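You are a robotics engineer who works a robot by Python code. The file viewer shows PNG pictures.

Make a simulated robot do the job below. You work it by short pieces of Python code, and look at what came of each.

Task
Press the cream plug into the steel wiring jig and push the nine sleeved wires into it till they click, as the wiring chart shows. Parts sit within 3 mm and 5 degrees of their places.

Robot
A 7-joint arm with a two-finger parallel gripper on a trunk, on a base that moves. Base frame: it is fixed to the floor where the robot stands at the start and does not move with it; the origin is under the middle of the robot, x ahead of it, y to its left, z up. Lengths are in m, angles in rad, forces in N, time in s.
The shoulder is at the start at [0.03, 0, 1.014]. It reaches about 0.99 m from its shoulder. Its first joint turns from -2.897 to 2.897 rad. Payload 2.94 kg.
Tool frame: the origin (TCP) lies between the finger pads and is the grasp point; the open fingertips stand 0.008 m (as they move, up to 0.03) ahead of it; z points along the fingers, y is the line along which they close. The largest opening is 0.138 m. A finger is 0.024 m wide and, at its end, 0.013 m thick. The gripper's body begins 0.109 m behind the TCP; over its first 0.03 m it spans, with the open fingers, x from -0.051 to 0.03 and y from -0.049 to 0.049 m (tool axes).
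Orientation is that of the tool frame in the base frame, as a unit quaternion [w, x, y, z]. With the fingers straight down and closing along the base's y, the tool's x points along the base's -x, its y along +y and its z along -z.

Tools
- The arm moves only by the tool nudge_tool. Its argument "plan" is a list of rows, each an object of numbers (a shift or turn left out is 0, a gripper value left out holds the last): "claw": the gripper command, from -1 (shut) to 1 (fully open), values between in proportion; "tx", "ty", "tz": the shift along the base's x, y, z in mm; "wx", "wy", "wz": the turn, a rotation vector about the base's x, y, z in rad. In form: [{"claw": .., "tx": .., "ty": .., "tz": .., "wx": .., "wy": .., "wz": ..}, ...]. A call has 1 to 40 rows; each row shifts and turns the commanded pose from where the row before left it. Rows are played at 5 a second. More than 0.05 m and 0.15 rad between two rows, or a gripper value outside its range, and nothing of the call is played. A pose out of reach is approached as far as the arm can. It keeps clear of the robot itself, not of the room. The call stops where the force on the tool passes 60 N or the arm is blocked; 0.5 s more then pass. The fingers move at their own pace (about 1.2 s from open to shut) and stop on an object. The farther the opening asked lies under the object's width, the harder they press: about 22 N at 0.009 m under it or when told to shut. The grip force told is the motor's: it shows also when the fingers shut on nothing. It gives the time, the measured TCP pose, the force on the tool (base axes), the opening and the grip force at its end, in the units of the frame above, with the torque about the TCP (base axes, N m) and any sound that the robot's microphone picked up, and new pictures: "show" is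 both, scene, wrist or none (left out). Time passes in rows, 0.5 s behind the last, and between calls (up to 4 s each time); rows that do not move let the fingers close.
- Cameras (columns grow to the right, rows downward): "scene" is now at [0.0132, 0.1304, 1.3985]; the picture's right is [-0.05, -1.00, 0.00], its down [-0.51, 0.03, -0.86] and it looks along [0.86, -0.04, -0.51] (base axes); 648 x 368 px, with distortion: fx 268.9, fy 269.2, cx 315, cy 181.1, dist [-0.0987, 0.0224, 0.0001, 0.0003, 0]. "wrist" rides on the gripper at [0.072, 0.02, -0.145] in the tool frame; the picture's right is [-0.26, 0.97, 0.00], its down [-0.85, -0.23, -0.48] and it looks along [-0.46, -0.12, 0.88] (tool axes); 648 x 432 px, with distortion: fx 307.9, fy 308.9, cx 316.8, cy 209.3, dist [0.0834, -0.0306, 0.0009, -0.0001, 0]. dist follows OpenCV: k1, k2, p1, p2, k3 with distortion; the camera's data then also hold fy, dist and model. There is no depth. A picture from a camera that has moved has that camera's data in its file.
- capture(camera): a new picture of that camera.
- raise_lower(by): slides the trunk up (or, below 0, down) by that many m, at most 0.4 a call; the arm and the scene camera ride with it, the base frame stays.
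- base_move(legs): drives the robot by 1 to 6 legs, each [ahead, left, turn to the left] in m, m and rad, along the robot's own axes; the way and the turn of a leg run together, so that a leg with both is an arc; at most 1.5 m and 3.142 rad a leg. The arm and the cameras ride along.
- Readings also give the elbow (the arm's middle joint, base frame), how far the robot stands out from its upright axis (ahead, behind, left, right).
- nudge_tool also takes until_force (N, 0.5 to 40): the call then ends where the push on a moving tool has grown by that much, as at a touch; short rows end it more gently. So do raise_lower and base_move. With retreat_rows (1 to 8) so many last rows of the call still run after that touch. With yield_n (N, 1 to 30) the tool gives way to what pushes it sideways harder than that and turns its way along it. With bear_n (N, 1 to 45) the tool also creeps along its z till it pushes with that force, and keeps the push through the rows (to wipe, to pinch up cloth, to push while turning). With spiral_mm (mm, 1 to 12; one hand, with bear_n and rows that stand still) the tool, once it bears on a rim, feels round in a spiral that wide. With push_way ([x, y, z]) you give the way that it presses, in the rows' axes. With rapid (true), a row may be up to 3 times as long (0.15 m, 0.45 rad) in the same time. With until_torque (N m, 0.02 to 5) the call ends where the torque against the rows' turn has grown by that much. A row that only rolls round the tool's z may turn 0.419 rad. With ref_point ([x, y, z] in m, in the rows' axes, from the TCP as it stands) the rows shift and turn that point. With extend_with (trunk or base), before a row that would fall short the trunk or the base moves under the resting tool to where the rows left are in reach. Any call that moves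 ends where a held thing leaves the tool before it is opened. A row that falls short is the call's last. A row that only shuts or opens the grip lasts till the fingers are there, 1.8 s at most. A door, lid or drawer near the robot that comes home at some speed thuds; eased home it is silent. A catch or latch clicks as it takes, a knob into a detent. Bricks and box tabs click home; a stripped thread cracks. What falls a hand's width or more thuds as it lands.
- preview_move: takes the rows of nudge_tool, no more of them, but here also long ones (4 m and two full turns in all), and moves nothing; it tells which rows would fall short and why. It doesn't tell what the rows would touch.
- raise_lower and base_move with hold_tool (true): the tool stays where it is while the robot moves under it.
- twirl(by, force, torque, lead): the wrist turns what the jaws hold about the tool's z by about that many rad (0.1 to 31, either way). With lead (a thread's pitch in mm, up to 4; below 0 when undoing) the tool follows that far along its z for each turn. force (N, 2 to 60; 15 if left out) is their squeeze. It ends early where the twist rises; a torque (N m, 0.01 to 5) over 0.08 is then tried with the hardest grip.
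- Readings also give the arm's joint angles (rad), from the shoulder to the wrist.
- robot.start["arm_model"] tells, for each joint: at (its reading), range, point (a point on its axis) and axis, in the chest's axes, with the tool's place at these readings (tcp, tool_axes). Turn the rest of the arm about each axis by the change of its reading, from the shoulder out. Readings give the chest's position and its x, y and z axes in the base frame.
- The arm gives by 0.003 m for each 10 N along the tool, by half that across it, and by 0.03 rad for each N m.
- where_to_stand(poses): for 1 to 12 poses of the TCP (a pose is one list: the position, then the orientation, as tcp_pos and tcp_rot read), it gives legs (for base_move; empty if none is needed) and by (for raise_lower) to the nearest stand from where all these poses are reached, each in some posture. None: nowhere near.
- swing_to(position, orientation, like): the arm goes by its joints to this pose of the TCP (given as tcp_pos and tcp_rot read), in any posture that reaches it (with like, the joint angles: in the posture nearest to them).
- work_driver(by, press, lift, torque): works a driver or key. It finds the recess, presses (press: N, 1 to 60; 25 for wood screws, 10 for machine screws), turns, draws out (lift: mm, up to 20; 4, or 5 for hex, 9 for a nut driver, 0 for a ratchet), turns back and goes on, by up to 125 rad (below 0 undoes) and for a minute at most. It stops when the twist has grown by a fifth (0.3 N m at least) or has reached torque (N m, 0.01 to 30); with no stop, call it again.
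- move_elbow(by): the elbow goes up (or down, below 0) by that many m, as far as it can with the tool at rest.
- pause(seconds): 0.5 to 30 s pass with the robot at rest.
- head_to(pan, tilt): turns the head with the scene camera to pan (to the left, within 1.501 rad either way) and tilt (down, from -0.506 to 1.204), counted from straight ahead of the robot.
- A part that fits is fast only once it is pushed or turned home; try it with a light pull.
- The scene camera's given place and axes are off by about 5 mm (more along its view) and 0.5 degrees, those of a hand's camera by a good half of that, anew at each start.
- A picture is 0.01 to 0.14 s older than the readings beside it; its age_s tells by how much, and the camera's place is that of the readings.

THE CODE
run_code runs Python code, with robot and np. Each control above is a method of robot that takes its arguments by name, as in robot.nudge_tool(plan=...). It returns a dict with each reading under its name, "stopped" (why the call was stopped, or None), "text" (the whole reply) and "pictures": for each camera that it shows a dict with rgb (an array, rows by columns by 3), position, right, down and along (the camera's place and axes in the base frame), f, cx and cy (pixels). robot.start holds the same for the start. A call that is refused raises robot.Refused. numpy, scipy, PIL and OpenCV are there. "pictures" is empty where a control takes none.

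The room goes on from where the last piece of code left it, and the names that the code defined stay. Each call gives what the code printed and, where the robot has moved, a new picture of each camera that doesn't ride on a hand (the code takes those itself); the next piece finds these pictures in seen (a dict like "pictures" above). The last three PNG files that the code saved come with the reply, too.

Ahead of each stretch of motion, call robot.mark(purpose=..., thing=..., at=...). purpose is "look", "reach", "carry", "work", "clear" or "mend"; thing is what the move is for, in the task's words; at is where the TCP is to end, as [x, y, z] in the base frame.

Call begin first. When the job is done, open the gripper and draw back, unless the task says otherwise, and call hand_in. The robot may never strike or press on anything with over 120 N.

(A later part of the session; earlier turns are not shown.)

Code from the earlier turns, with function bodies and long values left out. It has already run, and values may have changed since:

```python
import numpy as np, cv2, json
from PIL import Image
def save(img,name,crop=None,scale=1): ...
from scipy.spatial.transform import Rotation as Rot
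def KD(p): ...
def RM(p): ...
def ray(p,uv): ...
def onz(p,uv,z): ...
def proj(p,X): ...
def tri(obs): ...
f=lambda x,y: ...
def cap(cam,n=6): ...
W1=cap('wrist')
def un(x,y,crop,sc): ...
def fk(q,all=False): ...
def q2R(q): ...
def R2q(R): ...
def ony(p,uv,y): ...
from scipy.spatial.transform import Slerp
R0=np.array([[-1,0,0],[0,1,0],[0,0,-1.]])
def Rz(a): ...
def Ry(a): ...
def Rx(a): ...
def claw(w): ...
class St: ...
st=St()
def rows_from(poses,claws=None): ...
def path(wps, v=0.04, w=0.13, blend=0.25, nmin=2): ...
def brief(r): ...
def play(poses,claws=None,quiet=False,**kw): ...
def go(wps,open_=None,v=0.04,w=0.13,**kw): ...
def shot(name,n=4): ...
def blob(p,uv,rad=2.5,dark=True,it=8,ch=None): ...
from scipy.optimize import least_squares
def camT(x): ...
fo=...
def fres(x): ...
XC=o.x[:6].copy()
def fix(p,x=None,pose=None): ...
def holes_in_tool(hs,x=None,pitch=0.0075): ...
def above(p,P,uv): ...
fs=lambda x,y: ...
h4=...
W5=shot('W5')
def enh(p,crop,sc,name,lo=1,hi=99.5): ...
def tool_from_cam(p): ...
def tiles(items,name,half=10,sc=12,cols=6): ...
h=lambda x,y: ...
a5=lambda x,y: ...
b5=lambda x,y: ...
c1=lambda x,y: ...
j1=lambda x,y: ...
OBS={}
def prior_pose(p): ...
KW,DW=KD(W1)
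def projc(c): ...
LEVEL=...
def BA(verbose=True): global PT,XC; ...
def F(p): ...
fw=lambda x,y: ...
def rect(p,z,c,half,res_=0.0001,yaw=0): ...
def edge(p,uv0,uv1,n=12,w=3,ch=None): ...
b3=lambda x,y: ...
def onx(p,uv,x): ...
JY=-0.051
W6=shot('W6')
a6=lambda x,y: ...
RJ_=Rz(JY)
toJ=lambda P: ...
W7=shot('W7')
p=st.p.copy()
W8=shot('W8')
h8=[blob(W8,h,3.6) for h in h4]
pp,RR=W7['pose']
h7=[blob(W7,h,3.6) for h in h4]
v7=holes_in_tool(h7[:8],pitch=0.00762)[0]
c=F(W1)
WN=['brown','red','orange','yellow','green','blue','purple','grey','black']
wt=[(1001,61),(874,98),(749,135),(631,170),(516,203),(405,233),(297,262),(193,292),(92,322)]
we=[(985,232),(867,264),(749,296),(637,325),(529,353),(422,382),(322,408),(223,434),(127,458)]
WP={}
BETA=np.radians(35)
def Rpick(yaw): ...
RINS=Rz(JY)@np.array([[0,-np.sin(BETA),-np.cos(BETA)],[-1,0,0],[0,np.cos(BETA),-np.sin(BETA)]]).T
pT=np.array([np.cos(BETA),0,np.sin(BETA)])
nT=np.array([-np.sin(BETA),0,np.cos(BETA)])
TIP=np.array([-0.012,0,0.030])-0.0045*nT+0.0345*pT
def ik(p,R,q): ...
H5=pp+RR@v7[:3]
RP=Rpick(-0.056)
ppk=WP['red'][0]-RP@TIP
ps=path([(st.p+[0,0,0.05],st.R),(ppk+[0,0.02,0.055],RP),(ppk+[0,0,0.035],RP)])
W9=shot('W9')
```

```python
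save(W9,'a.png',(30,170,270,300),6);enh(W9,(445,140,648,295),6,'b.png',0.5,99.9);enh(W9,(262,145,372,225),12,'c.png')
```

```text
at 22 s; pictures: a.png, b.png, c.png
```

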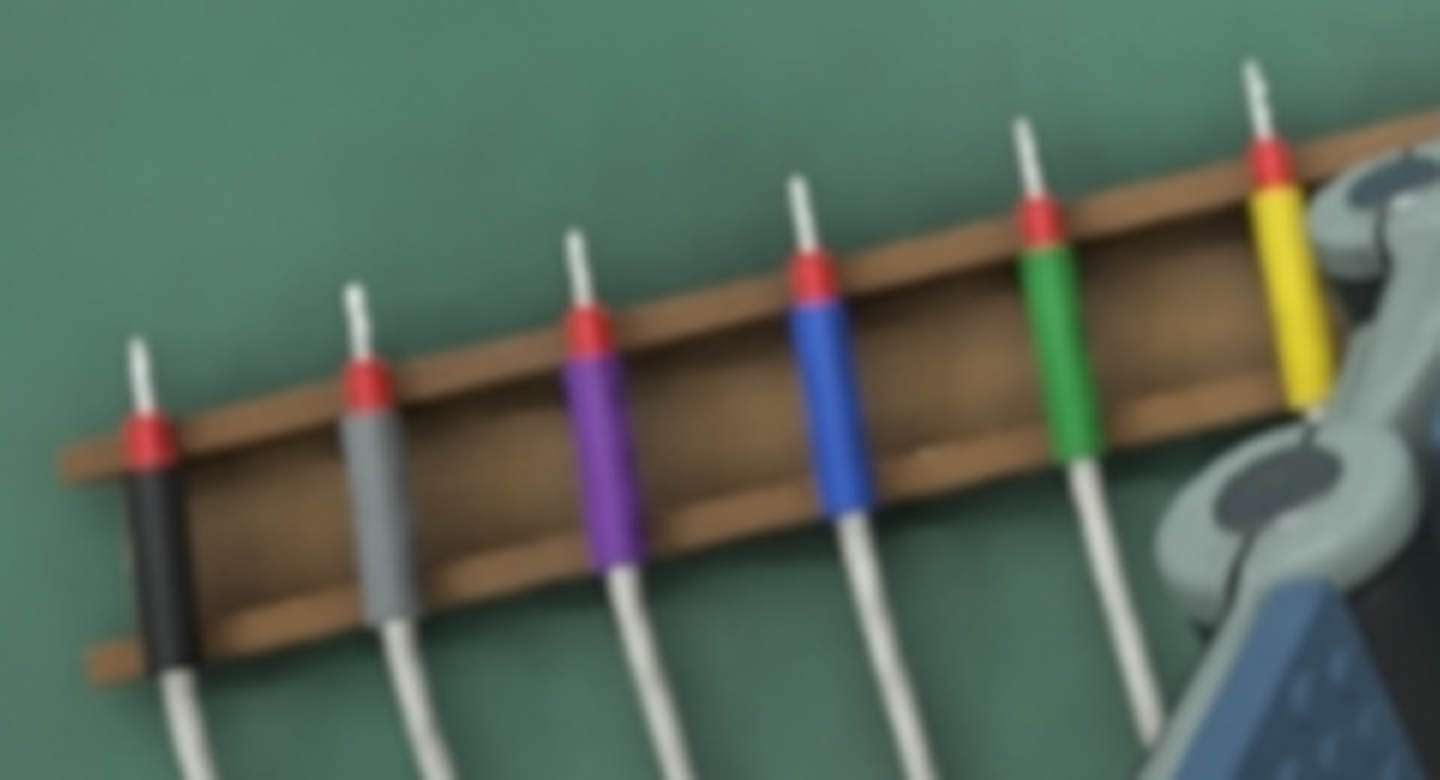

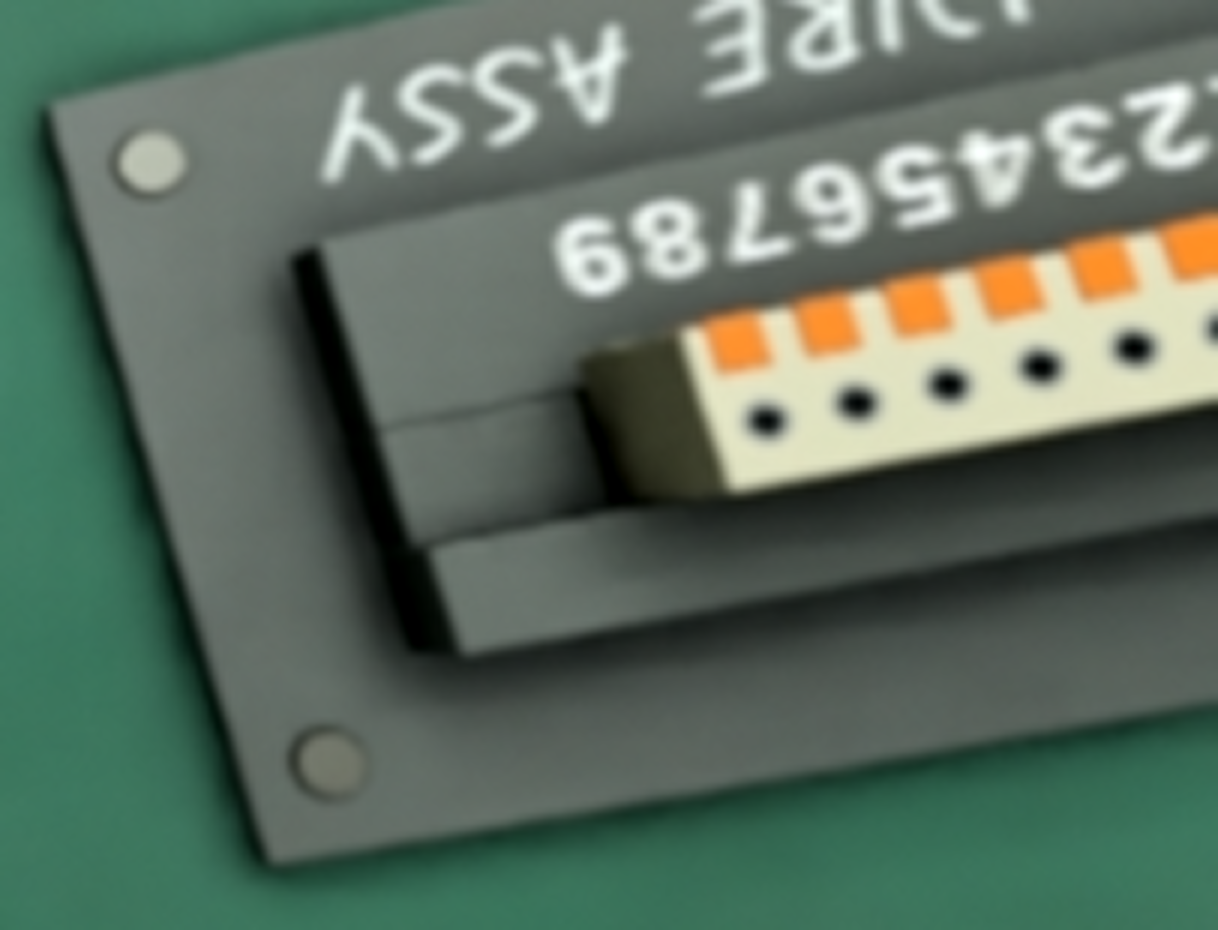

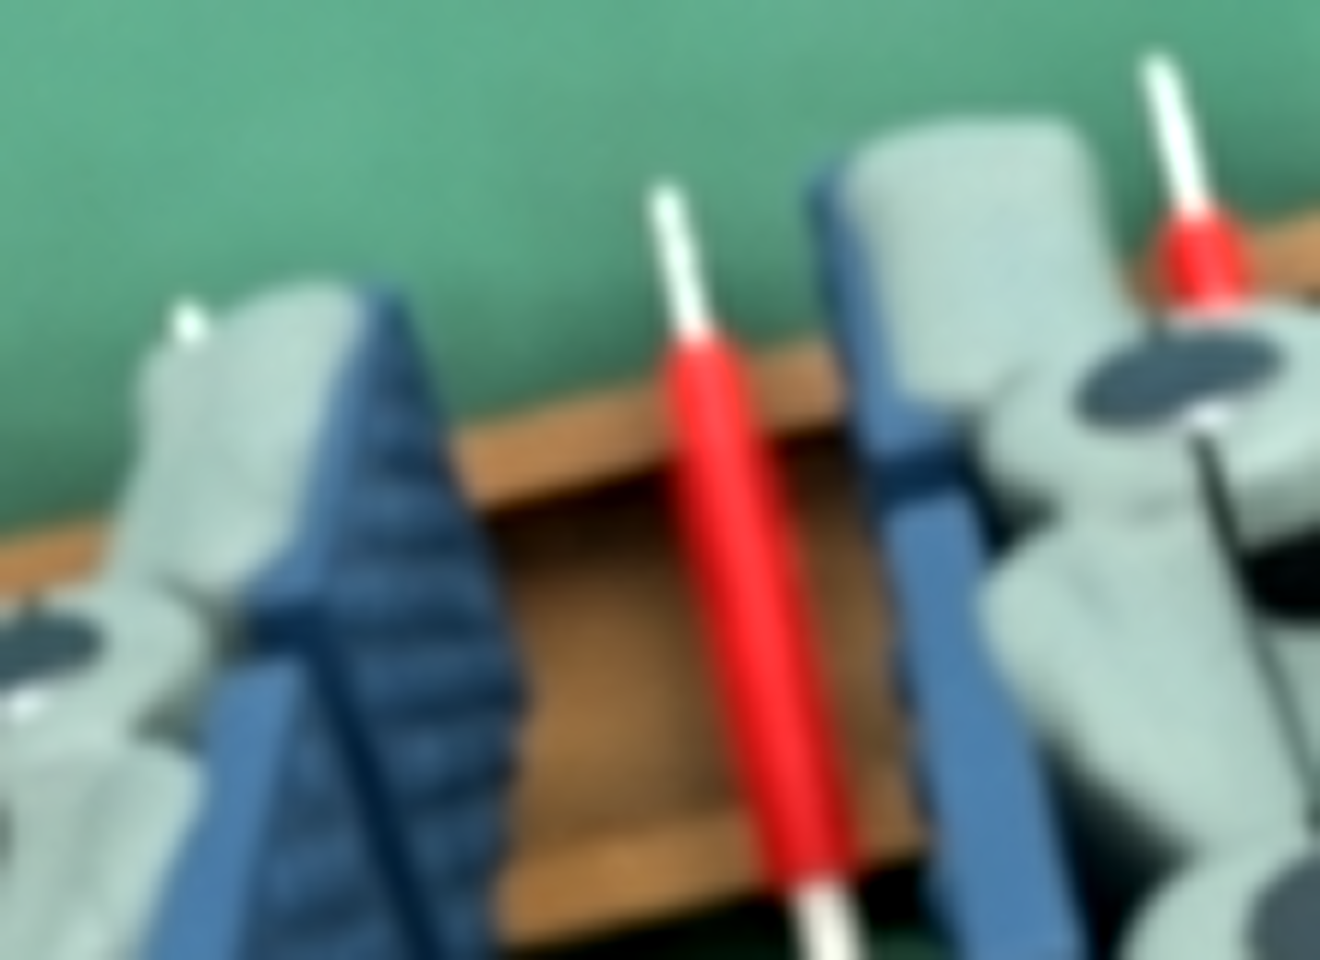

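```python
from scipy.ndimage import gaussian_filter1d as gf
def samp(g,P):
    P=np.asarray(P,np.float32);sh=P.shape[:-1];P=P.reshape(1,-1,2)
    return cv2.remap(g.astype(np.float32),P[...,0],P[...,1],cv2.INTER_CUBIC).reshape(sh+g.shape[2:])
def pintip(p,tip,base,wd=3.0):
    g=p['rgbf'].min(2);tip=np.array(tip,float);base=np.array(base,float);L=np.linalg.norm(base-tip);d=(base-tip)/L;n=np.array([-d[1],d[0]])
    for _ in range(3):
        ss=np.arange(-wd,wd+.01,0.1);ts=np.linspace(0.15*L,0.7*L,8)
        v=samp(g,tip+ts[:,None,None]*d+ss[None,:,None]*n).mean(0);w=np.clip(v-(v.max()+v.min())/2,0,None);tip=tip+n*(w@ss/w.sum())
        tt=np.arange(-3,3.01,0.05);v=samp(g,tip+tt[None,:,None]*d+np.array([-.5,0,.5])[:,None,None]*n).mean(0)
        tip=tip+d*tt[np.argmax(gf(v,14,order=1,mode='nearest'))]
    return tip
a9=lambda x,y:un(x,y,(30,170),6);b9=lambda x,y:un(x,y,(445,140),6);c9=lambda x,y:un(x,y,(262,145),12)
for k in list(OBS):
    if k[2:3]=='_': del OBS[k]
t9=dict(brown=c9(1155,50),red=c9(663,180),yellow=a9(1250,61),green=a9(1020,118),blue=a9(796,175),purple=a9(573,229),grey=a9(353,283),black=a9(136,337))
t5=dict(orange=(72,573),yellow=(135,721),green=(194,858),blue=(244,986),purple=(298,1104))
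DW_=np.array([np.cos(-0.056),np.sin(-0.056),0])
def pin_at(p,uv,z=0.817):
    c=F(p);A=onz(c,uv,z);return pintip(p,uv,proj(c,A+0.01*DW_))
for n,a in zip(WN,wt):
    OBS['t_'+n]=[(W1,pin_at(W1,c1(*a)))]
    if n in t5: OBS['t_'+n].append((W5,pin_at(W5,b5(*t5[n]))))
    if n in t9: OBS['t_'+n].append((W9,pin_at(W9,t9[n])))
for n,u in dict(scrFR=(152,162),scrBR=(329,763),plFR=(52,106),plBR=(272,868),fwFR=(319,244),bwFR=(428,549),bwBR=(465,658)).items(): OBS[n].append((W9,b9(*u)))
for k,u in zip([9,8,7,6,5],[(766,421),(858,403),(949,385),(1041,367),(1134,348)]): OBS['H%d'%k]=[(W9,blob(W9,b9(*u),3.6))]
for k in range(1,9): OBS.setdefault('H%d'%k,[]).append((W7,h7[k-1]))
LEVEL[5:]=[['t_'+n for n in WN],['H%d'%k for k in range(1,10)]]
BA()
for n in PT:
    if n[0] not in 'he': print(n,PT[n],toJ(PT[n]).round(2))
print(PT['end3'],PT['h4'])
tiles([o for n in WN for o in OBS['t_'+n]],'a.png',8,12)
c=camT(XC)
for uv in [(404,292),(530,690),(330,605)]: print(ony(c,c9(*uv),-0.01005),onx(c,c9(*uv),0.0115 if uv[1]<650 else -0.0115))
for uv,sx,sy,b in fo: print(ony(c,uv,sy*0.0689))
```

```text
XC [-0.5545 -0.8776  1.9667 -1.3576 -2.7532 -3.7102] sd [0.8337 0.7299 1.3204 1.2884 1.7535 2.0475] rms 0.3322530007269808
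W1 [ 0.14  0.82 -0.06  0.47 -0.13  0.36] vs cmd [0.11 0.45 0.12]
W5 [-0.09  0.01  0.34 -0.17 -0.05 -0.23] vs cmd [-0.08  1.62  0.04]
W9 [-0.1  -0.21 -0.07 -0.15  0.06  0.28] vs cmd [-1.71  1.5  -1.21]
W2 [-0.25 -0.09 -0.24 -0.19  0.14 -0.  ] vs cmd [ 0.11 -0.1   0.36]
W3 [ 0.22 -0.34  0.08 -0.02 -0.02 -0.11] vs cmd [0.72 0.08 0.26]
W6 [-0.41  0.53  0.02  0.09  0.09  0.05] vs cmd [-0.67  0.47 -0.59]
W7 [ 0.51 -0.53 -0.06 -0.07 -0.09 -0.1 ] vs cmd [-0.09  0.45  3.22]
outliers []
scrBR [0.9026 0.5433 0.8061] [ 27.94 -64.56 806.08]
scrFR [0.8325 0.5471 0.8061] [-42.28 -64.38 806.11]
plBR [0.9119 0.5339 0.806 ] [ 37.65 -73.47 805.97]
plFR [0.8225 0.5389 0.806 ] [-51.84 -73.08 805.96]
bwBR [0.8932 0.5548 0.818 ] [ 17.92 -53.58 817.99]
bwFR [0.8817 0.5552 0.818 ] [  6.46 -53.74 817.97]
fwFR [0.8473 0.5573 0.8145] [-28.06 -53.36 814.48]
pkFL [0.8739 0.6462 0.8137] [ -5.96  36.76 813.69]
scrBL [0.9098 0.6755 0.8061] [ 28.37  67.88 806.1 ]
scrFL [0.8397 0.6791 0.8061] [-41.82  67.9  806.1 ]
t_brown [0.7987 0.4767 0.8144] [ -72.41 -136.41  814.4 ]
t_red [0.7972 0.4457 0.8144] [ -72.35 -167.39  814.4 ]
t_orange [0.7955 0.4146 0.8144] [ -72.46 -198.5   814.4 ]
t_yellow [0.7938 0.3837 0.8144] [ -72.62 -229.48  814.4 ]
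t_green [0.7922 0.3527 0.8144] [ -72.58 -260.57  814.4 ]
t_blue [0.7906 0.3217 0.8144] [ -72.6  -291.56  814.39]
t_purple [0.789  0.2908 0.8144] [ -72.64 -322.57  814.38]
t_grey [0.7872 0.2597 0.8144] [ -72.86 -353.64  814.39]
t_black [0.7859 0.2287 0.8144] [ -72.62 -384.68  814.39]
H8 [0.8767 0.5879 0.8331] [ -0.19 -21.32 833.15]
H7 [0.8772 0.5956 0.8331] [ -0.15 -13.66 833.12]
H6 [0.8776 0.6032 0.8331] [ -0.07  -6.03 833.11]
H5 [0.878  0.6108 0.8331] [ -0.06   1.6  833.14]
[1.0673 0.338  0.8047] [0.9487 0.0016 0.8287]
[ 0.0108 -0.01    0.0278] [ 0.0115 -0.0097  0.0259]
[-0.0116 -0.0101  0.0273] [-0.0115 -0.01    0.0271]
[ 0.0129 -0.01   -0.0112] [ 0.0115 -0.0107 -0.0081]
[0.0133 0.0689 0.0018]
[-0.0103  0.0689  0.0019]
[ 0.0144  0.0689 -0.0331]
[-0.008   0.0689 -0.033 ]
[ 0.0125 -0.0689  0.0048]
[-0.0112 -0.0689  0.0048]
[ 0.0145 -0.0689 -0.0331]
[-0.0092 -0.0689 -0.0316]
at 22 s; pictures: a.png
```

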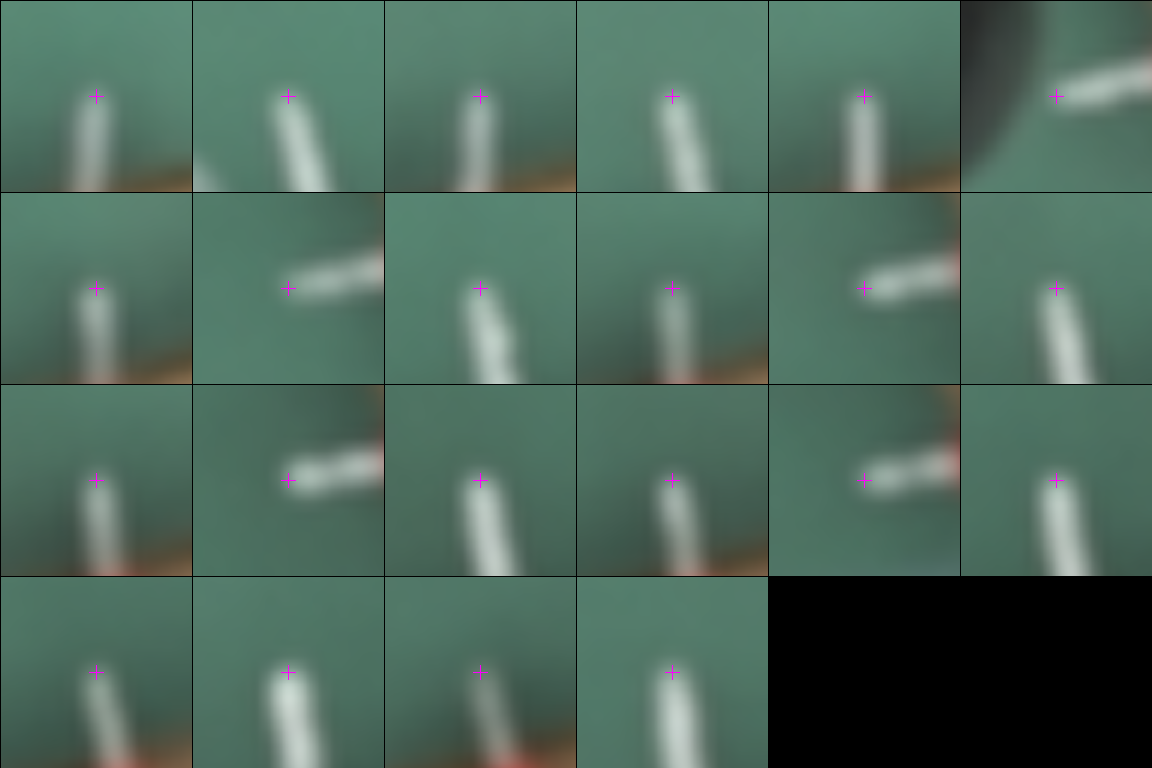

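```python
c=F(W9);T=PT['t_blue'];RW=Rz(-0.052)
toW=lambda P,T=T:((np.array(P)-T)@RW*1000).round(2)
for n,u in dict(col0=(808,252),sl0=(818,303),sl1=(850,514)).items(): print(n,toW(onz(c,a9(*u),T[2]+0.001)))
for n,u in dict(r1a=(900,232),r1b=(905,267),r2a=(950,449),r2b=(955,484)).items(): print(n,toW(onz(c,a9(*u),T[2]-0.003)))
red=lambda g:g[...,0]-g[...,1]
A=edge(W9,c9(690,520),c9(745,780),8,2,red);B=edge(W9,c9(785,500),c9(835,760),8,2,red)
print(toW([onz(c,u,T[2]) for u in A],PT['t_red'])[:,:2].tolist(),toW([onz(c,u,T[2]) for u in B],PT['t_red'])[:,:2].tolist())
# sleeve rear ends and rail corners by two views
for n,a,b in [('green',(466,804),(1081,461)),('blue',(510,937),(850,514)),('purple',(550,1061),(620,567))]:
    print(n,toW(tri([(F(W5),b5(*a)),(c,a9(*b))])[0],PT['t_'+n]))
Image.fromarray(rect(F(W5),T[2],PT['t_yellow']+[0.022,0,0],(0.035,0.05),0.0001,-0.052)).save('a.png')
Image.fromarray(rect(c,T[2],PT['t_yellow']+[0.022,0,0],(0.035,0.05),0.0001,-0.052)).save('b.png')
```

```text
col0 [10.21  0.62  1.  ]
sl0 [16.96  0.87  1.  ]
sl1 [44.13  0.83  1.  ]
r1a [ 9.55 10.75 -3.  ]
r1b [14.2  10.65 -3.  ]
r2a [38.6  12.71 -3.  ]
r2b [43.11 12.64 -3.  ]
[[20.45, -3.27], [22.8, -3.22], [25.15, -3.1], [27.49, -3.12], [29.82, -3.07], [32.14, -3.09], [34.46, -3.18], [36.77, -3.13]] [[20.66, 2.89], [22.99, 2.89], [25.31, 2.75], [27.63, 2.67], [29.94, 2.68], [32.25, 2.68], [34.55, 2.6], [36.85, 2.53]]
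green [44.16  0.11  0.01]
blue [44.06  0.5   0.49]
purple [43.86  0.56  0.64]
at 22 s; pictures: a.png, b.png
```

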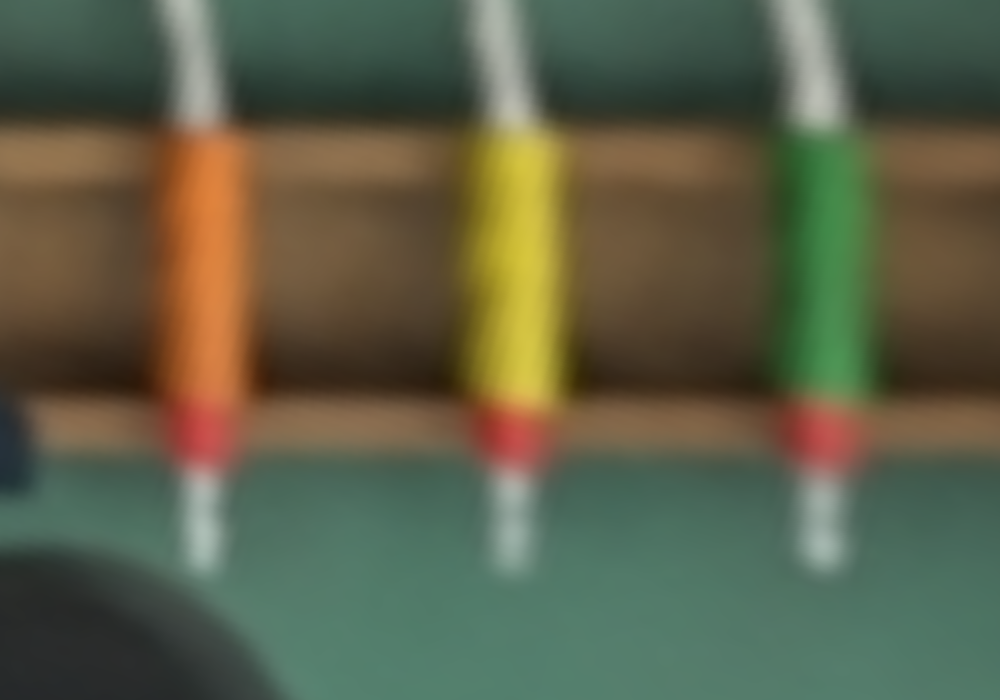

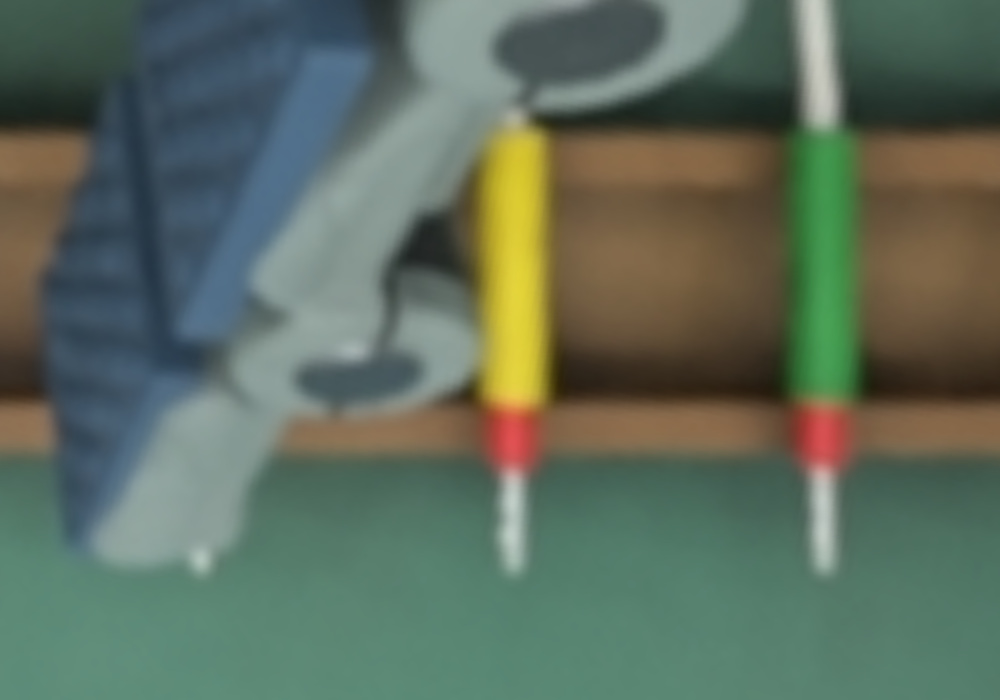

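```python
TIP=np.array([-0.0118,0,0.0285])-0.005*nT+0.034*pT;print(TIP)
RP=Rpick(-0.053)
def cmd_for(pt,Rt,W):
    pn,Rn=W.get('pose') or prior_pose(W);p0,R0_=W['cmd']
    return p0+(pt-pn),Rt@Rn.T@R0_
pc,Rc=cmd_for(PT['t_red']-RP@TIP,RP,W9)
ps=path([(pc+[0,0,0.015],Rc),(pc,Rc)],v=0.012)
r=play(ps,[claw(0.017)]*len(ps))
W10=shot('W10');enh(W10,(240,130,400,240),8,'a.png')
pp,RR=prior_pose(W10);print((RR.T@(PT['t_red']-pp)-TIP)*1e3)
save(W10,'b.png',None,2)
```

```text
[0.0189 0.     0.0439]
t: 23.0 | tcp_pos: [0.8394, 0.444, 0.8403] | tcp_rot: [-0.302, 0.028, 0.953, 0.008] | force: [-0.1, -0.4, -0.7] | ft_torque: [-0.01, -0.02, 0.04] | gripper_width: 0.0168 | gripper_force: 0.0 | joint angles: [-0.236, 0.977, 0.11, 1.058, 0.094, 1.695, 0.309] | joints allow a turn about the tool's z of: [2.967, -3.84] | chest position: [0.3369, 0.2851, 1.0147] | stopped: None
  err mm [-0.1496  1.9379 -0.419 ] rot [-0.0006  0.0057 -0.0011]
[-0.1268  0.5058  1.6049]
at 23 s; pictures: scene, a.png, b.png
```

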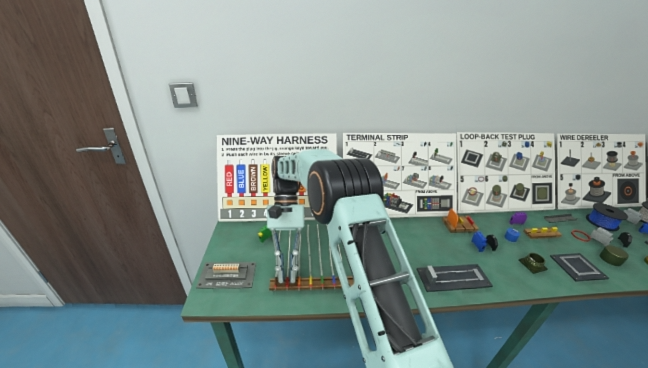

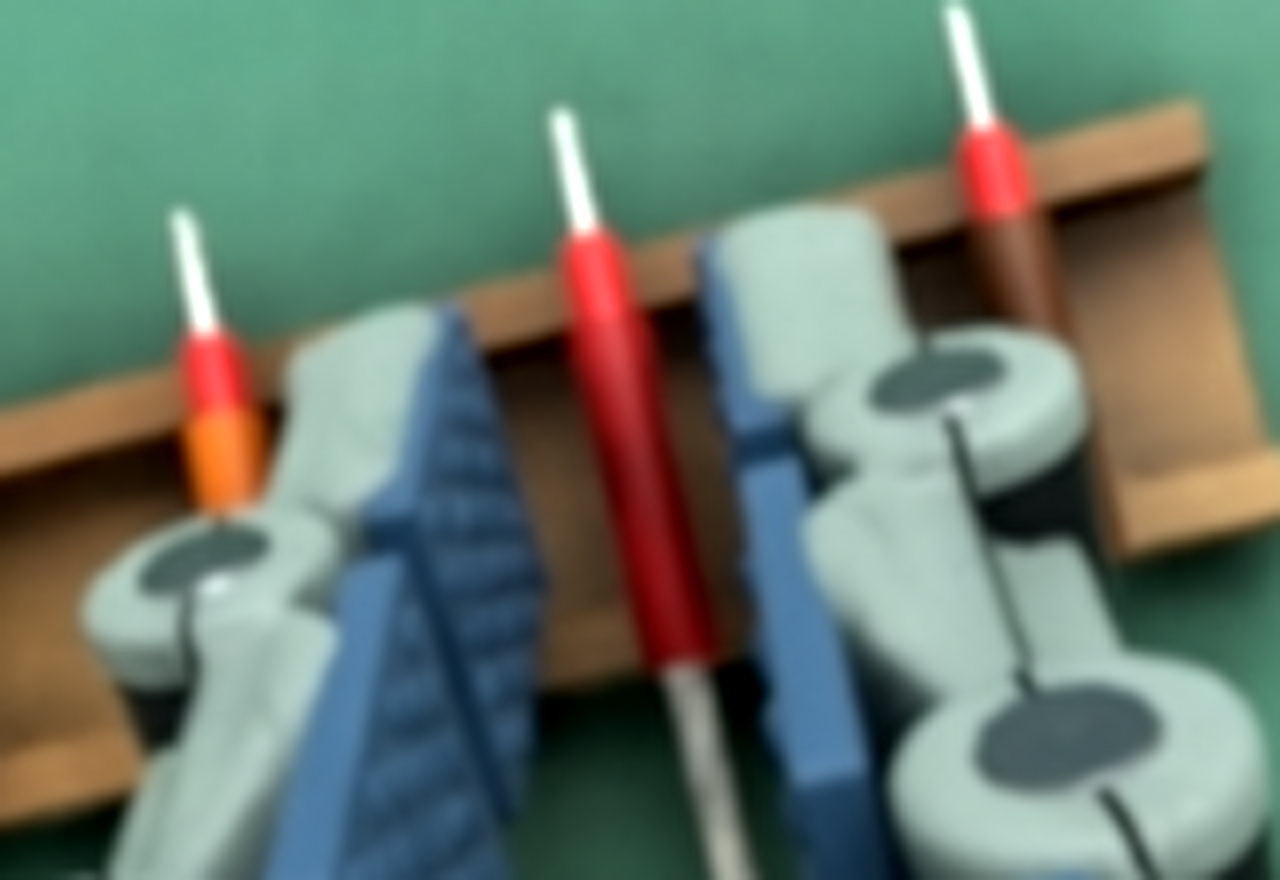

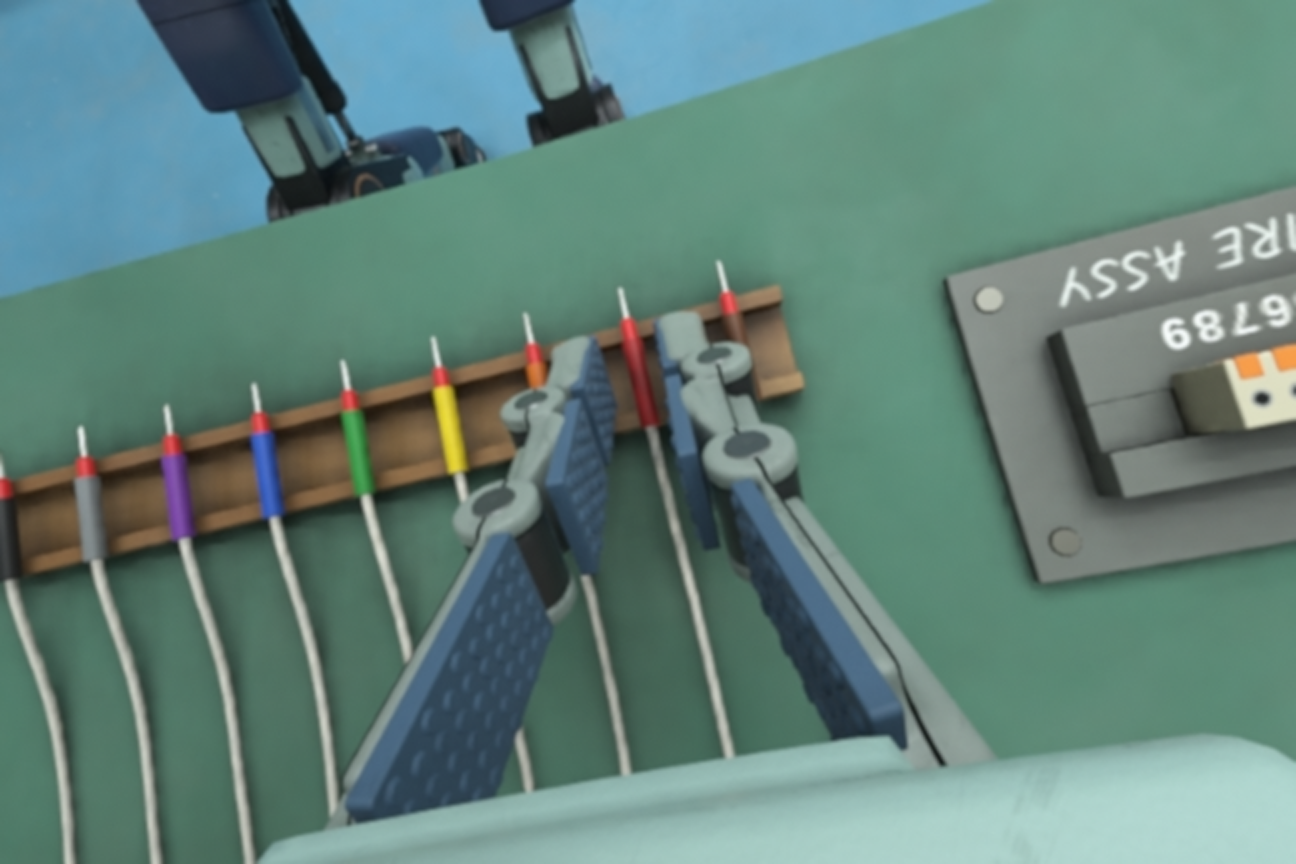

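```python
def pj(c,X): return projc((np.atleast_2d(X)-c['position'])@RM(c))
def track(W,ref,X,half=6,srch=5,c=None,nrm=(0,0,1.)):
    c=c or F(W);cr=F(ref);u=pj(c,X)[0];k=4;nrm=np.array(nrm)
    if not(half<u[0]<647-half and half<u[1]<360) or (X-c['position'])@c['along']<0: return None,0
    g=np.arange(-half*k,half*k+1)/k;G=np.stack(np.meshgrid(g,g),-1)+u
    x=cv2.undistortPoints(G.reshape(-1,1,2),KW,DW).reshape(-1,2);d=np.c_[x,np.ones(len(x))]@RM(c).T
    Pw=c['position']+d*(((X-c['position'])@nrm)/(d@nrm))[:,None]
    T=samp(ref['rgbf'],pj(cr,Pw).reshape(G.shape))
    g2=np.arange(-(half+srch)*k,(half+srch)*k+1)/k;I=samp(W['rgbf'],np.stack(np.meshgrid(g2,g2),-1)+u)
    m=cv2.matchTemplate(I,T,cv2.TM_CCOEFF_NORMED);j,i=np.unravel_index(m.argmax(),m.shape)
    if min(i,j)==0 or max(i,j)==m.shape[0]-1: return None,0
    sub=lambda a,b,c_:(a-c_)/(2*(a-2*b+c_))
    return u+(np.array([i+sub(*m[j,i-1:i+2]),j+sub(*m[j-1:j+2,i])])/k-srch),m.max()
def solve_pose(W,obs,sp=0.0005,sr=0.0008):
    p0,R0_=prior_pose(W);X=np.array([a for a,b,_ in obs]);U=np.array([b for a,b,_ in obs]);S=np.array([c for a,b,c in obs])[:,None]
    def res(d):
        c=fix(W,XC,(p0+d[:3],Rot.from_rotvec(d[3:]).as_matrix()@R0_));return np.r_[((pj(c,X)-U)/S).ravel(),d[:3]/sp,d[3:]/sr]
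    o=least_squares(res,np.zeros(6),loss='soft_l1',f_scale=1.5,x_scale=0.001);d=o.x
    W['pose']=(p0+d[:3],Rot.from_rotvec(d[3:]).as_matrix()@R0_)
    print(' pose corr',(d*1e3).round(2),'n',len(obs),'res px',np.linalg.norm(o.fun[:-6].reshape(-1,2)*S,axis=1).round(1))
def prior_pose(p):
    rr=p['r'];pc,Rc=tool_from_cam(p);pf,Rf=fk(rr['joint angles']);C=np.array(rr['chest axes']).T;Rf=C@Rf
    pos=0.5*(pc+rr['tcp_pos'])
    if p['name'] in ('W1','W2','W3'): pos=0.72*pos+0.28*p['cmd'][0]
    return pos,Rot.from_matrix([Rc,q2R(rr['tcp_rot']),Rf]).mean([1,1,0.5]).as_matrix()
c=F(W10)
for n in WN[:-1]:
    u,sc=track(W10,W9 if n!='orange' else W9,PT['t_'+n],5) if n!='orange' else (h(526,312),1)
    OBS['t_'+n].append((W10,pin_at(W10,u,0.8144)));print(n,sc,OBS['t_'+n][-1][1]-u)
for n in ['scrFR','scrBR','plFR','plBR','fwFR','bwBR','H9']:
    X=PT[n] if n in PT else onz(F(W9),OBS[n][0][1],PT['H8'][2])
    u,sc=track(W10,W9,X,7);print(n,sc,u-pj(c,X)[0]);OBS[n].append((W10,u))
BA()
pp,RR=W10['pose'];d=RR.T@(PT['t_red']-pp)-TIP;print('tip off: p',d@pT*1e3,'y',d[1]*1e3,'n',d@nT*1e3)
a10=lambda x,y:un(x,y,(240,130),8)
c=camT(XC);print(onx(c,a10(464,305),0.0115),onx(c,a10(696,240),0.0115),ony(c,a10(551,590),-0.0084))
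```

```text
brown 0.99130154 [-0.1947 -0.0046]
red 0.9906376 [-0.1804 -0.0111]
orange 1 [-0.6506  0.2358]
yellow 0.9784927 [-0.073  -0.0372]
green 0.99294454 [-0.143  -0.4829]
blue 0.9934758 [-0.0351  0.0558]
purple 0.9939456 [-0.0803 -0.2417]
grey 0.9897542 [-0.0128 -0.1998]
scrFR 0.9911858 [1.8489 0.5109]
scrBR 0.95279276 [1.7233 1.3079]
plFR 0.9902439 [1.5808 0.4289]
plBR 0.99078834 [1.6747 1.5258]
fwFR 0.9760018 [1.8319 0.7478]
bwBR 0.99770683 [2.1865 1.5411]
H9 0.9967138 [3.1047 1.255 ]
XC [-0.7037 -0.3772  2.058  -1.4711 -3.3492 -3.2094] sd [0.7811 0.7005 1.2245 1.1863 1.6992 1.9698] rms 0.3193038004075836
W1 [ 0.15  0.96 -0.04  0.56 -0.05  0.18] vs cmd [0.12 0.6  0.14]
W5 [-0.06  0.07  0.46 -0.2  -0.07 -0.35] vs cmd [-0.05  2.31  0.05]
W9 [ 0.15 -0.15  0.24 -0.18  0.08 -0.1 ] vs cmd [-1.46  1.56 -0.9 ]
W10 [-0.34 -0.22 -0.59  0.05 -0.06  0.77] vs cmd [-1.53  0.9  -0.51]
W2 [-0.28 -0.07 -0.2  -0.14  0.13  0.  ] vs cmd [ 0.08 -0.07  0.39]
W3 [ 0.24 -0.31  0.11 -0.01 -0.02 -0.12] vs cmd [0.74 0.11 0.28]
W6 [-0.34  0.53  0.03  0.1   0.08  0.04] vs cmd [-0.71  0.46 -0.82]
W7 [ 0.5  -0.56 -0.06 -0.08 -0.09 -0.09] vs cmd [-0.1   0.43  3.22]
outliers []
tip off: p -0.2816767194808886 y 1.0361289527220852 n 0.5742070688546123
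[ 0.0115 -0.0078  0.0263] [0.0115 0.0097 0.0274] [-0.0138 -0.0084  0.0287]
at 23 s; pictures: none, as the robot has not moved
```

```python
p=st.p+np.array([0,0.0006,-0.0005])
r=play([(p,st.R)]*3,[claw(0.012),-1,-1])
W11=shot('W11');enh(W11,(240,130,400,240),8,'a.png')
```

```text
t: 24.2 | tcp_pos: [0.8398, 0.4428, 0.8402] | tcp_rot: [-0.299, 0.028, 0.954, 0.009] | force: [0.0, 0.9, -0.4] | mean force: [0.33, 0.19, -0.02] | ft_torque: [-0.02, -0.01, -0.01] | gripper_width: 0.0058 | gripper_force: 21.3 | joint angles: [-0.237, 0.972, 0.11, 1.065, 0.093, 1.686, 0.311] | joints allow a turn about the tool's z of: [2.967, -3.84] | chest position: [0.3369, 0.2851, 1.0147] | stopped: None
  err mm [ 0.2504  0.1379 -0.019 ] rot [ 0.0011 -0.0007 -0.0016]
at 24 s; pictures: scene, a.png
```

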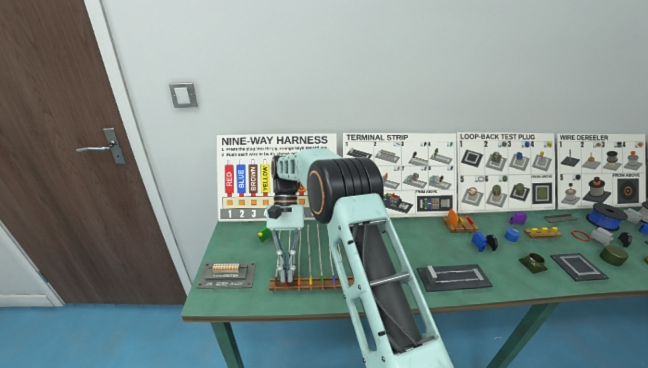

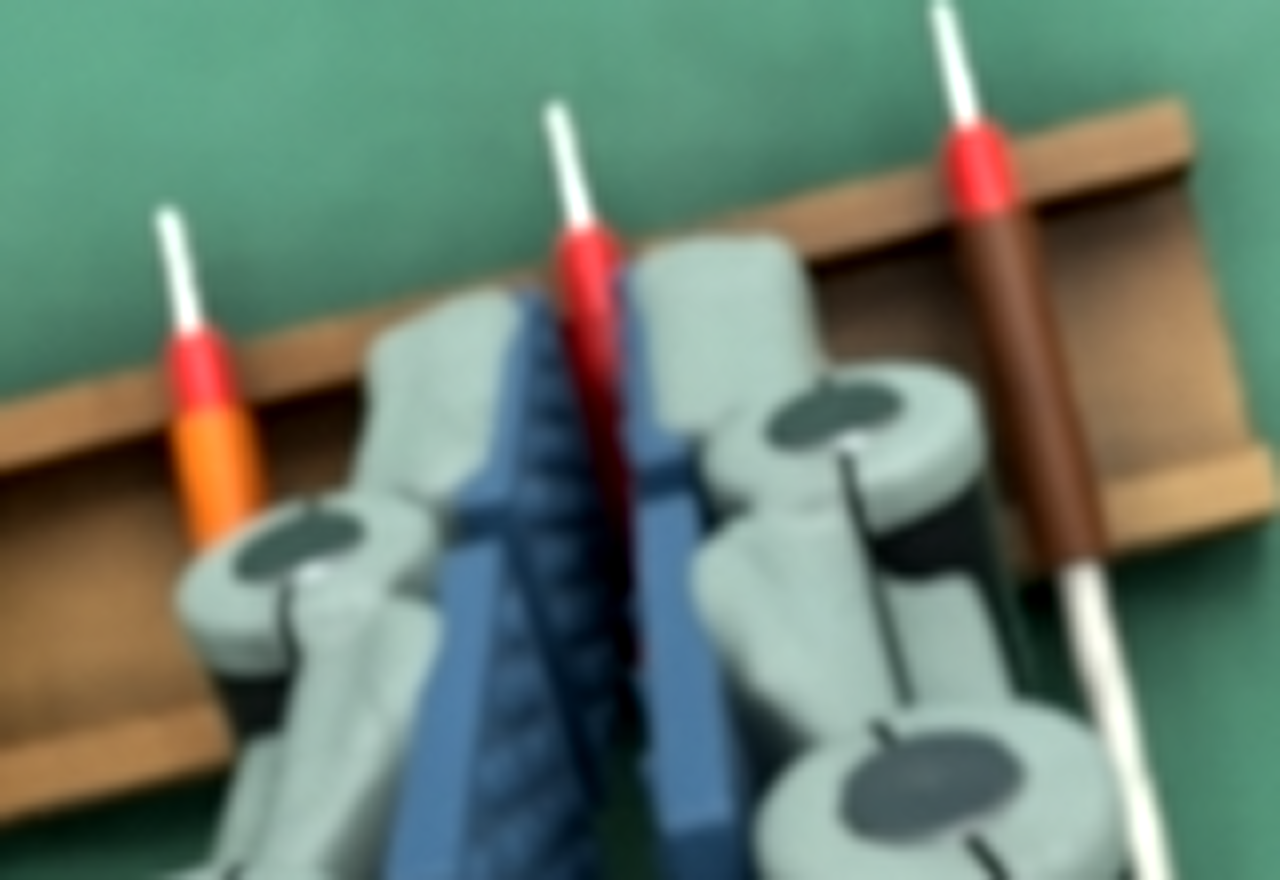

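```python
ZW=np.mean([PT['t_'+n][2] for n in WN]);LEFT=list(WN)
def locate_rack(W,skip=()):
    obs=[]
    for n in LEFT:
        if n in skip: continue
        u,sc=track(W,W10 if n!='black' else W9,PT['t_'+n],5)
        if u is not None and sc>0.9: obs.append((PT['t_'+n],pin_at(W,u,ZW),0.25))
    for n in ['scrFR','scrBR','plFR','plBR','bwBR']+[k for k in PT if k.startswith('rk')]:
        u,sc=track(W,W9,PT[n],7)
        if u is not None and sc>0.93: obs.append((PT[n],u,0.3))
    solve_pose(W,obs)
def tip_px(W,guess=None):
    c=camT(XC);g=pj(c,TIP)[0] if guess is None else np.array(guess);d=pj(c,TIP-0.01*pT)[0]-pj(c,TIP)[0]
    return pintip(W,g,g+d)
def inhand_at_rack(W):
    u=tip_px(W);pp,RR=W['pose'];X=onz(F(W),u,ZW);t=RR.T@(X-pp);d=t-TIP
    print(' tip px',u.round(2),'off p,y,n',np.round([d@pT*1e3,d[1]*1e3,d@nT*1e3],2));return t,u
locate_rack(W11,['red']);tipT,tipU=inhand_at_rack(W11);LEFT.remove('red')
HOLE=lambda k:PT['H5']+Rz(JY)@np.array([0,(5-k)*0.00762,0])
robot.mark(purpose='carry',thing='red sleeved wire',at=(HOLE(1)-RINS@TIP).tolist())
r=go([(st.p+[0,0,0.07],st.R)],v=0.025)
W12=shot('W12');print(tip_px(W12));save(W12,'a.png',None,2)
S=cap('scene');save(S,'b.png',(190,170,390,300),6)
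```

```text
pose corr [-0.9   0.34 -0.23 -0.27 -0.03 -0.64] n 12 res px [0.1 0.  0.1 0.1 0.1 0.1 0.3 0.2 0.  0.  0.2 0.1]
 tip px [308.86 142.62] off p,y,n [0.32 0.79 0.47]
t: 25.7 | tcp_pos: [0.8396, 0.4453, 0.9109] | tcp_rot: [-0.301, 0.026, 0.953, 0.008] | force: [0.5, 0.6, 0.1] | ft_torque: [0.01, 0.0, -0.01] | gripper_width: 0.0058 | gripper_force: 20.7 | joint angles: [-0.239, 0.902, 0.115, 0.993, 0.105, 1.829, 0.335] | joints allow a turn about the tool's z of: [2.967, -3.84] | chest position: [0.337, 0.2851, 1.0147] | stopped: None
  err mm [0.0504 2.6379 0.681 ] rot [0.0005 0.0037 0.0027]
[308.8843 142.6168]
at 26 s; pictures: scene, a.png, b.png
```

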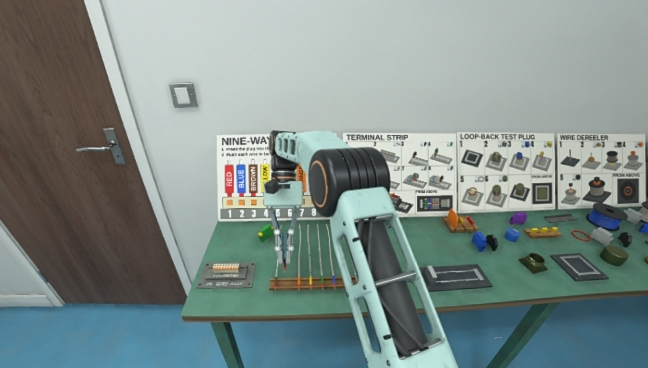

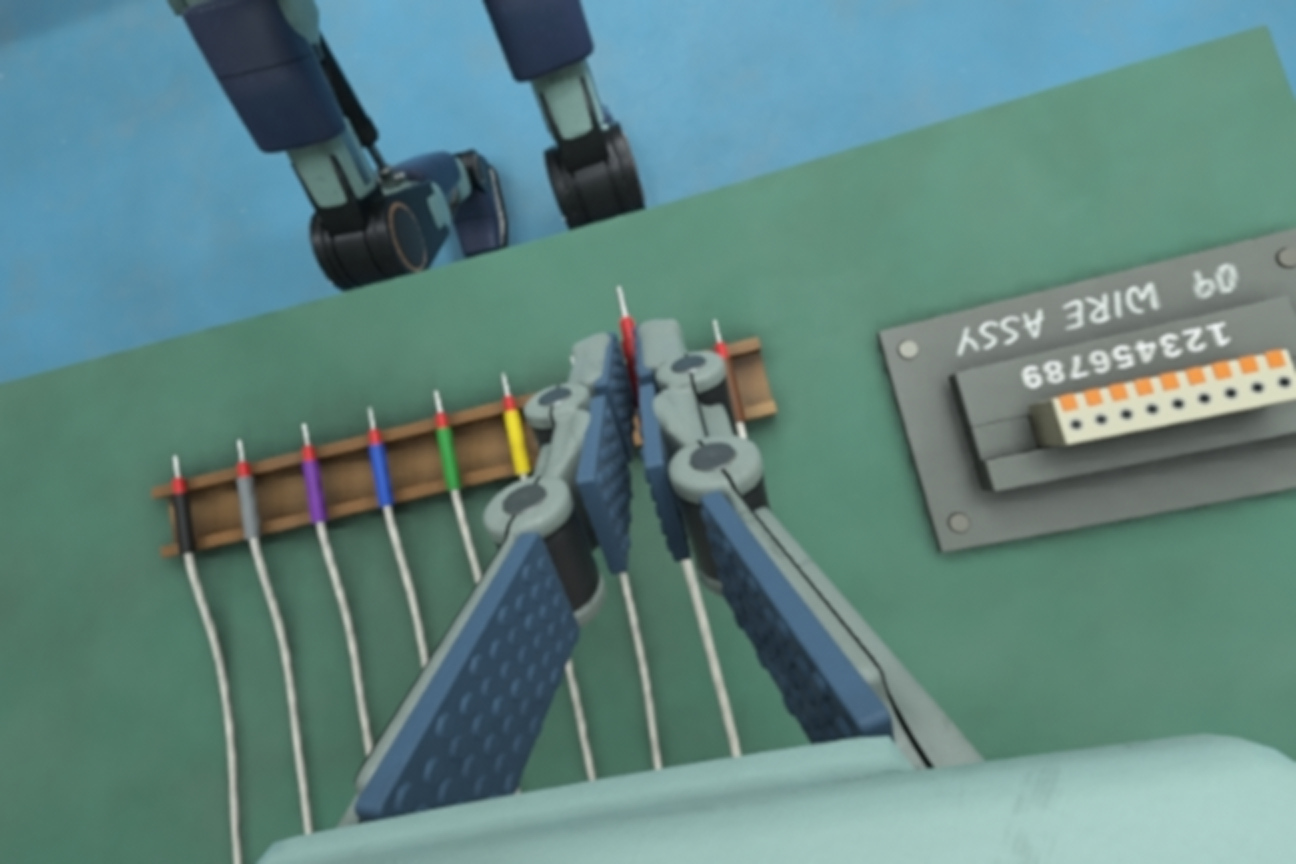

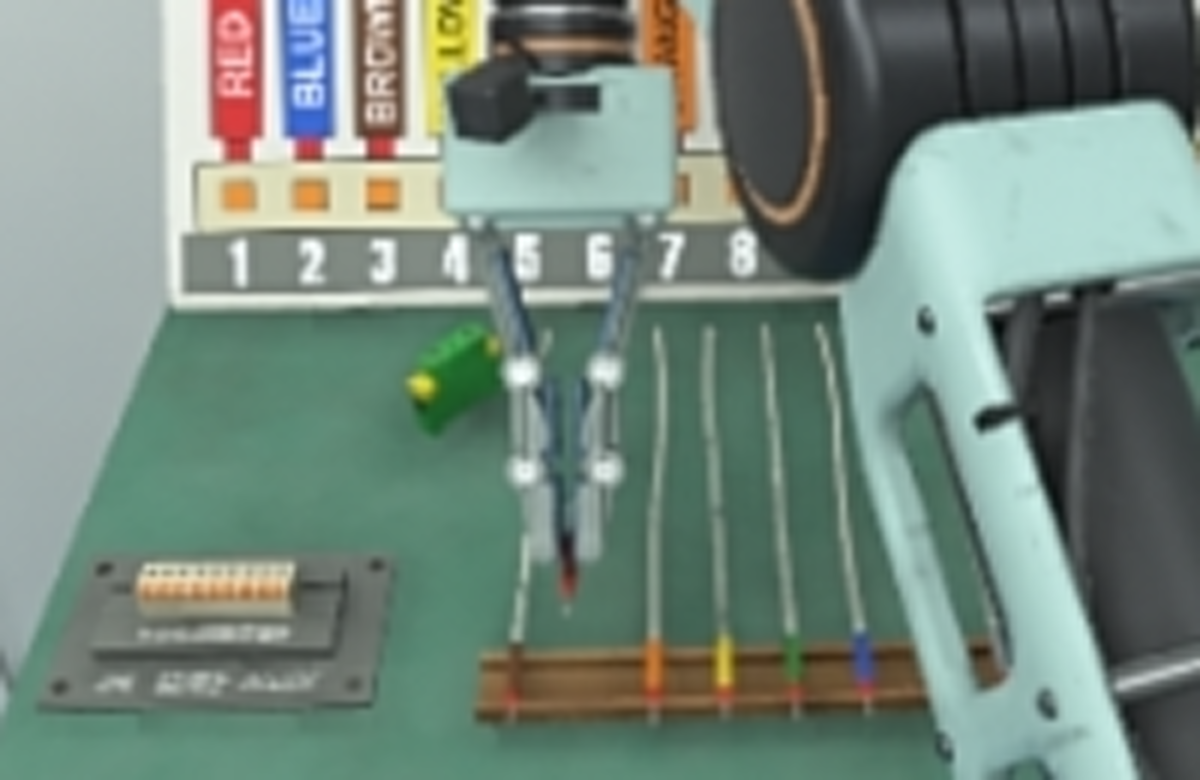

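```python
c=F(W12);g=W12['rgbf'].min(2)
for v in range(285,380,10):
    out=[]
    for u0 in (343.5+(v-280)*0.257,312+(v-287)*0.175):
        xs=np.arange(-6,6.01,0.1)+u0;a=samp(g,np.c_[xs,0*xs+v]);a-=np.minimum(a[:10].mean(),a[-10:].mean());w=np.clip(a-a.max()*.4,0,None);u=w@xs/w.sum();out+=[u,np.clip(a,0,None).sum()*0.1]
    pp,RR=prior_pose(W12);X=pp+RR@ony(camT(XC),(out[0],v),0.0007)
    print(v,np.round(out,1),X,onz(c,(out[0],v),0.805),onz(c,(out[2],v),0.805))
print(onz(F(W5),h(955,272),0.803),onz(F(W5),h(978,250),0.803),onz(F(W5),h(1143,337),0.845),onz(F(W5),h(1120,366),0.845))
print(onz(F(W10),h(730,755),0.805),onz(F(W10),h(690,600),0.805))
```

```text
285 [344.2 726.4 314.1 249.9] [0.8892 0.4428 0.8611] [0.8961 0.4373 0.805 ] [0.8898 0.4127 0.805 ]
295 [347.2 482.4 313.  423. ] [0.8965 0.4424 0.8562] [0.9044 0.4374 0.805 ] [0.8974 0.4096 0.805 ]
305 [349.8 512.4 315.3 401.4] [0.9036 0.442  0.8533] [0.9125 0.4373 0.805 ] [0.9056 0.4094 0.805 ]
315 [352.3 488.2 317.4 334.9] [0.9106 0.4416 0.8513] [0.9205 0.437  0.805 ] [0.9137 0.4089 0.805 ]
325 [354.9 476.1 319.5 414.9] [0.9177 0.4412 0.8488] [0.9284 0.4369 0.805 ] [0.9217 0.4085 0.805 ]
335 [357.5 522.2 321.5 425.7] [0.9248 0.4408 0.8464] [0.9362 0.4367 0.805 ] [0.9296 0.408  0.805 ]
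345 [360.3 466.4 323.  379.7] [0.9327 0.4404 0.842 ] [0.944  0.4367 0.805 ] [0.9373 0.4072 0.805 ]
355 [362.8 480.5 324.6 402.9] [0.9398 0.44   0.8401] [0.9515 0.4364 0.805 ] [0.9449 0.4063 0.805 ]
365 [365.3 484.  325.9 399.5] [0.9467 0.4396 0.839 ] [0.959  0.4361 0.805 ] [0.9524 0.4053 0.805 ]
375 [367.5 498.1 327.4 380.7] [0.9529 0.4393 0.8395] [0.9664 0.4357 0.805 ] [0.9598 0.4044 0.805 ]
[0.9945 0.5225 0.803 ] [1.0033 0.5284 0.803 ] [1.0339 0.497  0.845 ] [1.0272 0.4882 0.845 ]
[0.9387 0.4391 0.805 ] [0.8947 0.4401 0.805 ]
at 26 s; pictures: none, as the robot has not moved
```

```python
def mid(Ra,Rb,t): return Slerp([0,1],Rot.from_matrix([Ra,Rb]))(t).as_matrix()
ph=HOLE(1)+[0,0,0.012]-RINS@tipT
wps=[([0.81,0.455,0.98],mid(st.R,RINS,0.3)),([0.83,0.55,0.98],mid(st.R,RINS,0.75)),(ph+[0,-0.004,0.03],RINS),(ph,RINS)]
ps=path(wps);print(len(ps),robot.preview_move(plan=rows_from(ps))['text'])
r=play(ps)
W13=shot('W13');print(tip_px(W13));save(W13,'a.png',None,2);save(W13,'c.png',(255,95,375,185),10)
S=cap('scene');save(S,'b.png',(160,170,360,300),6)
```

```text
19 every row is in reach
t: 26.4 | tcp_pos: [0.8285, 0.4488, 0.9311] | tcp_rot: [-0.241, -0.046, 0.969, 0.044] | force: [-1.0, -0.8, -0.5] | ft_torque: [0.03, -0.02, -0.01] | gripper_width: 0.0 | gripper_force: 18.0 | joint angles: [-0.213, 0.744, 0.155, 1.178, 0.093, 1.679, 0.19] | joints allow a turn about the tool's z of: [3.142, -3.84] | chest position: [0.3368, 0.2852, 1.0147] | stopped in row 3: the held thing left the tool; the commanded pose is now the measured one | stopped: stopped in row 3: the held thing left the tool; the commanded pose is now the measured one
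  err mm [ -51.1033 -166.8995   44.251 ] rot [-1.0321  1.1464 -1.0987]
[310.6958 144.1612]
at 26 s; pictures: scene, a.png, c.png, b.png
```

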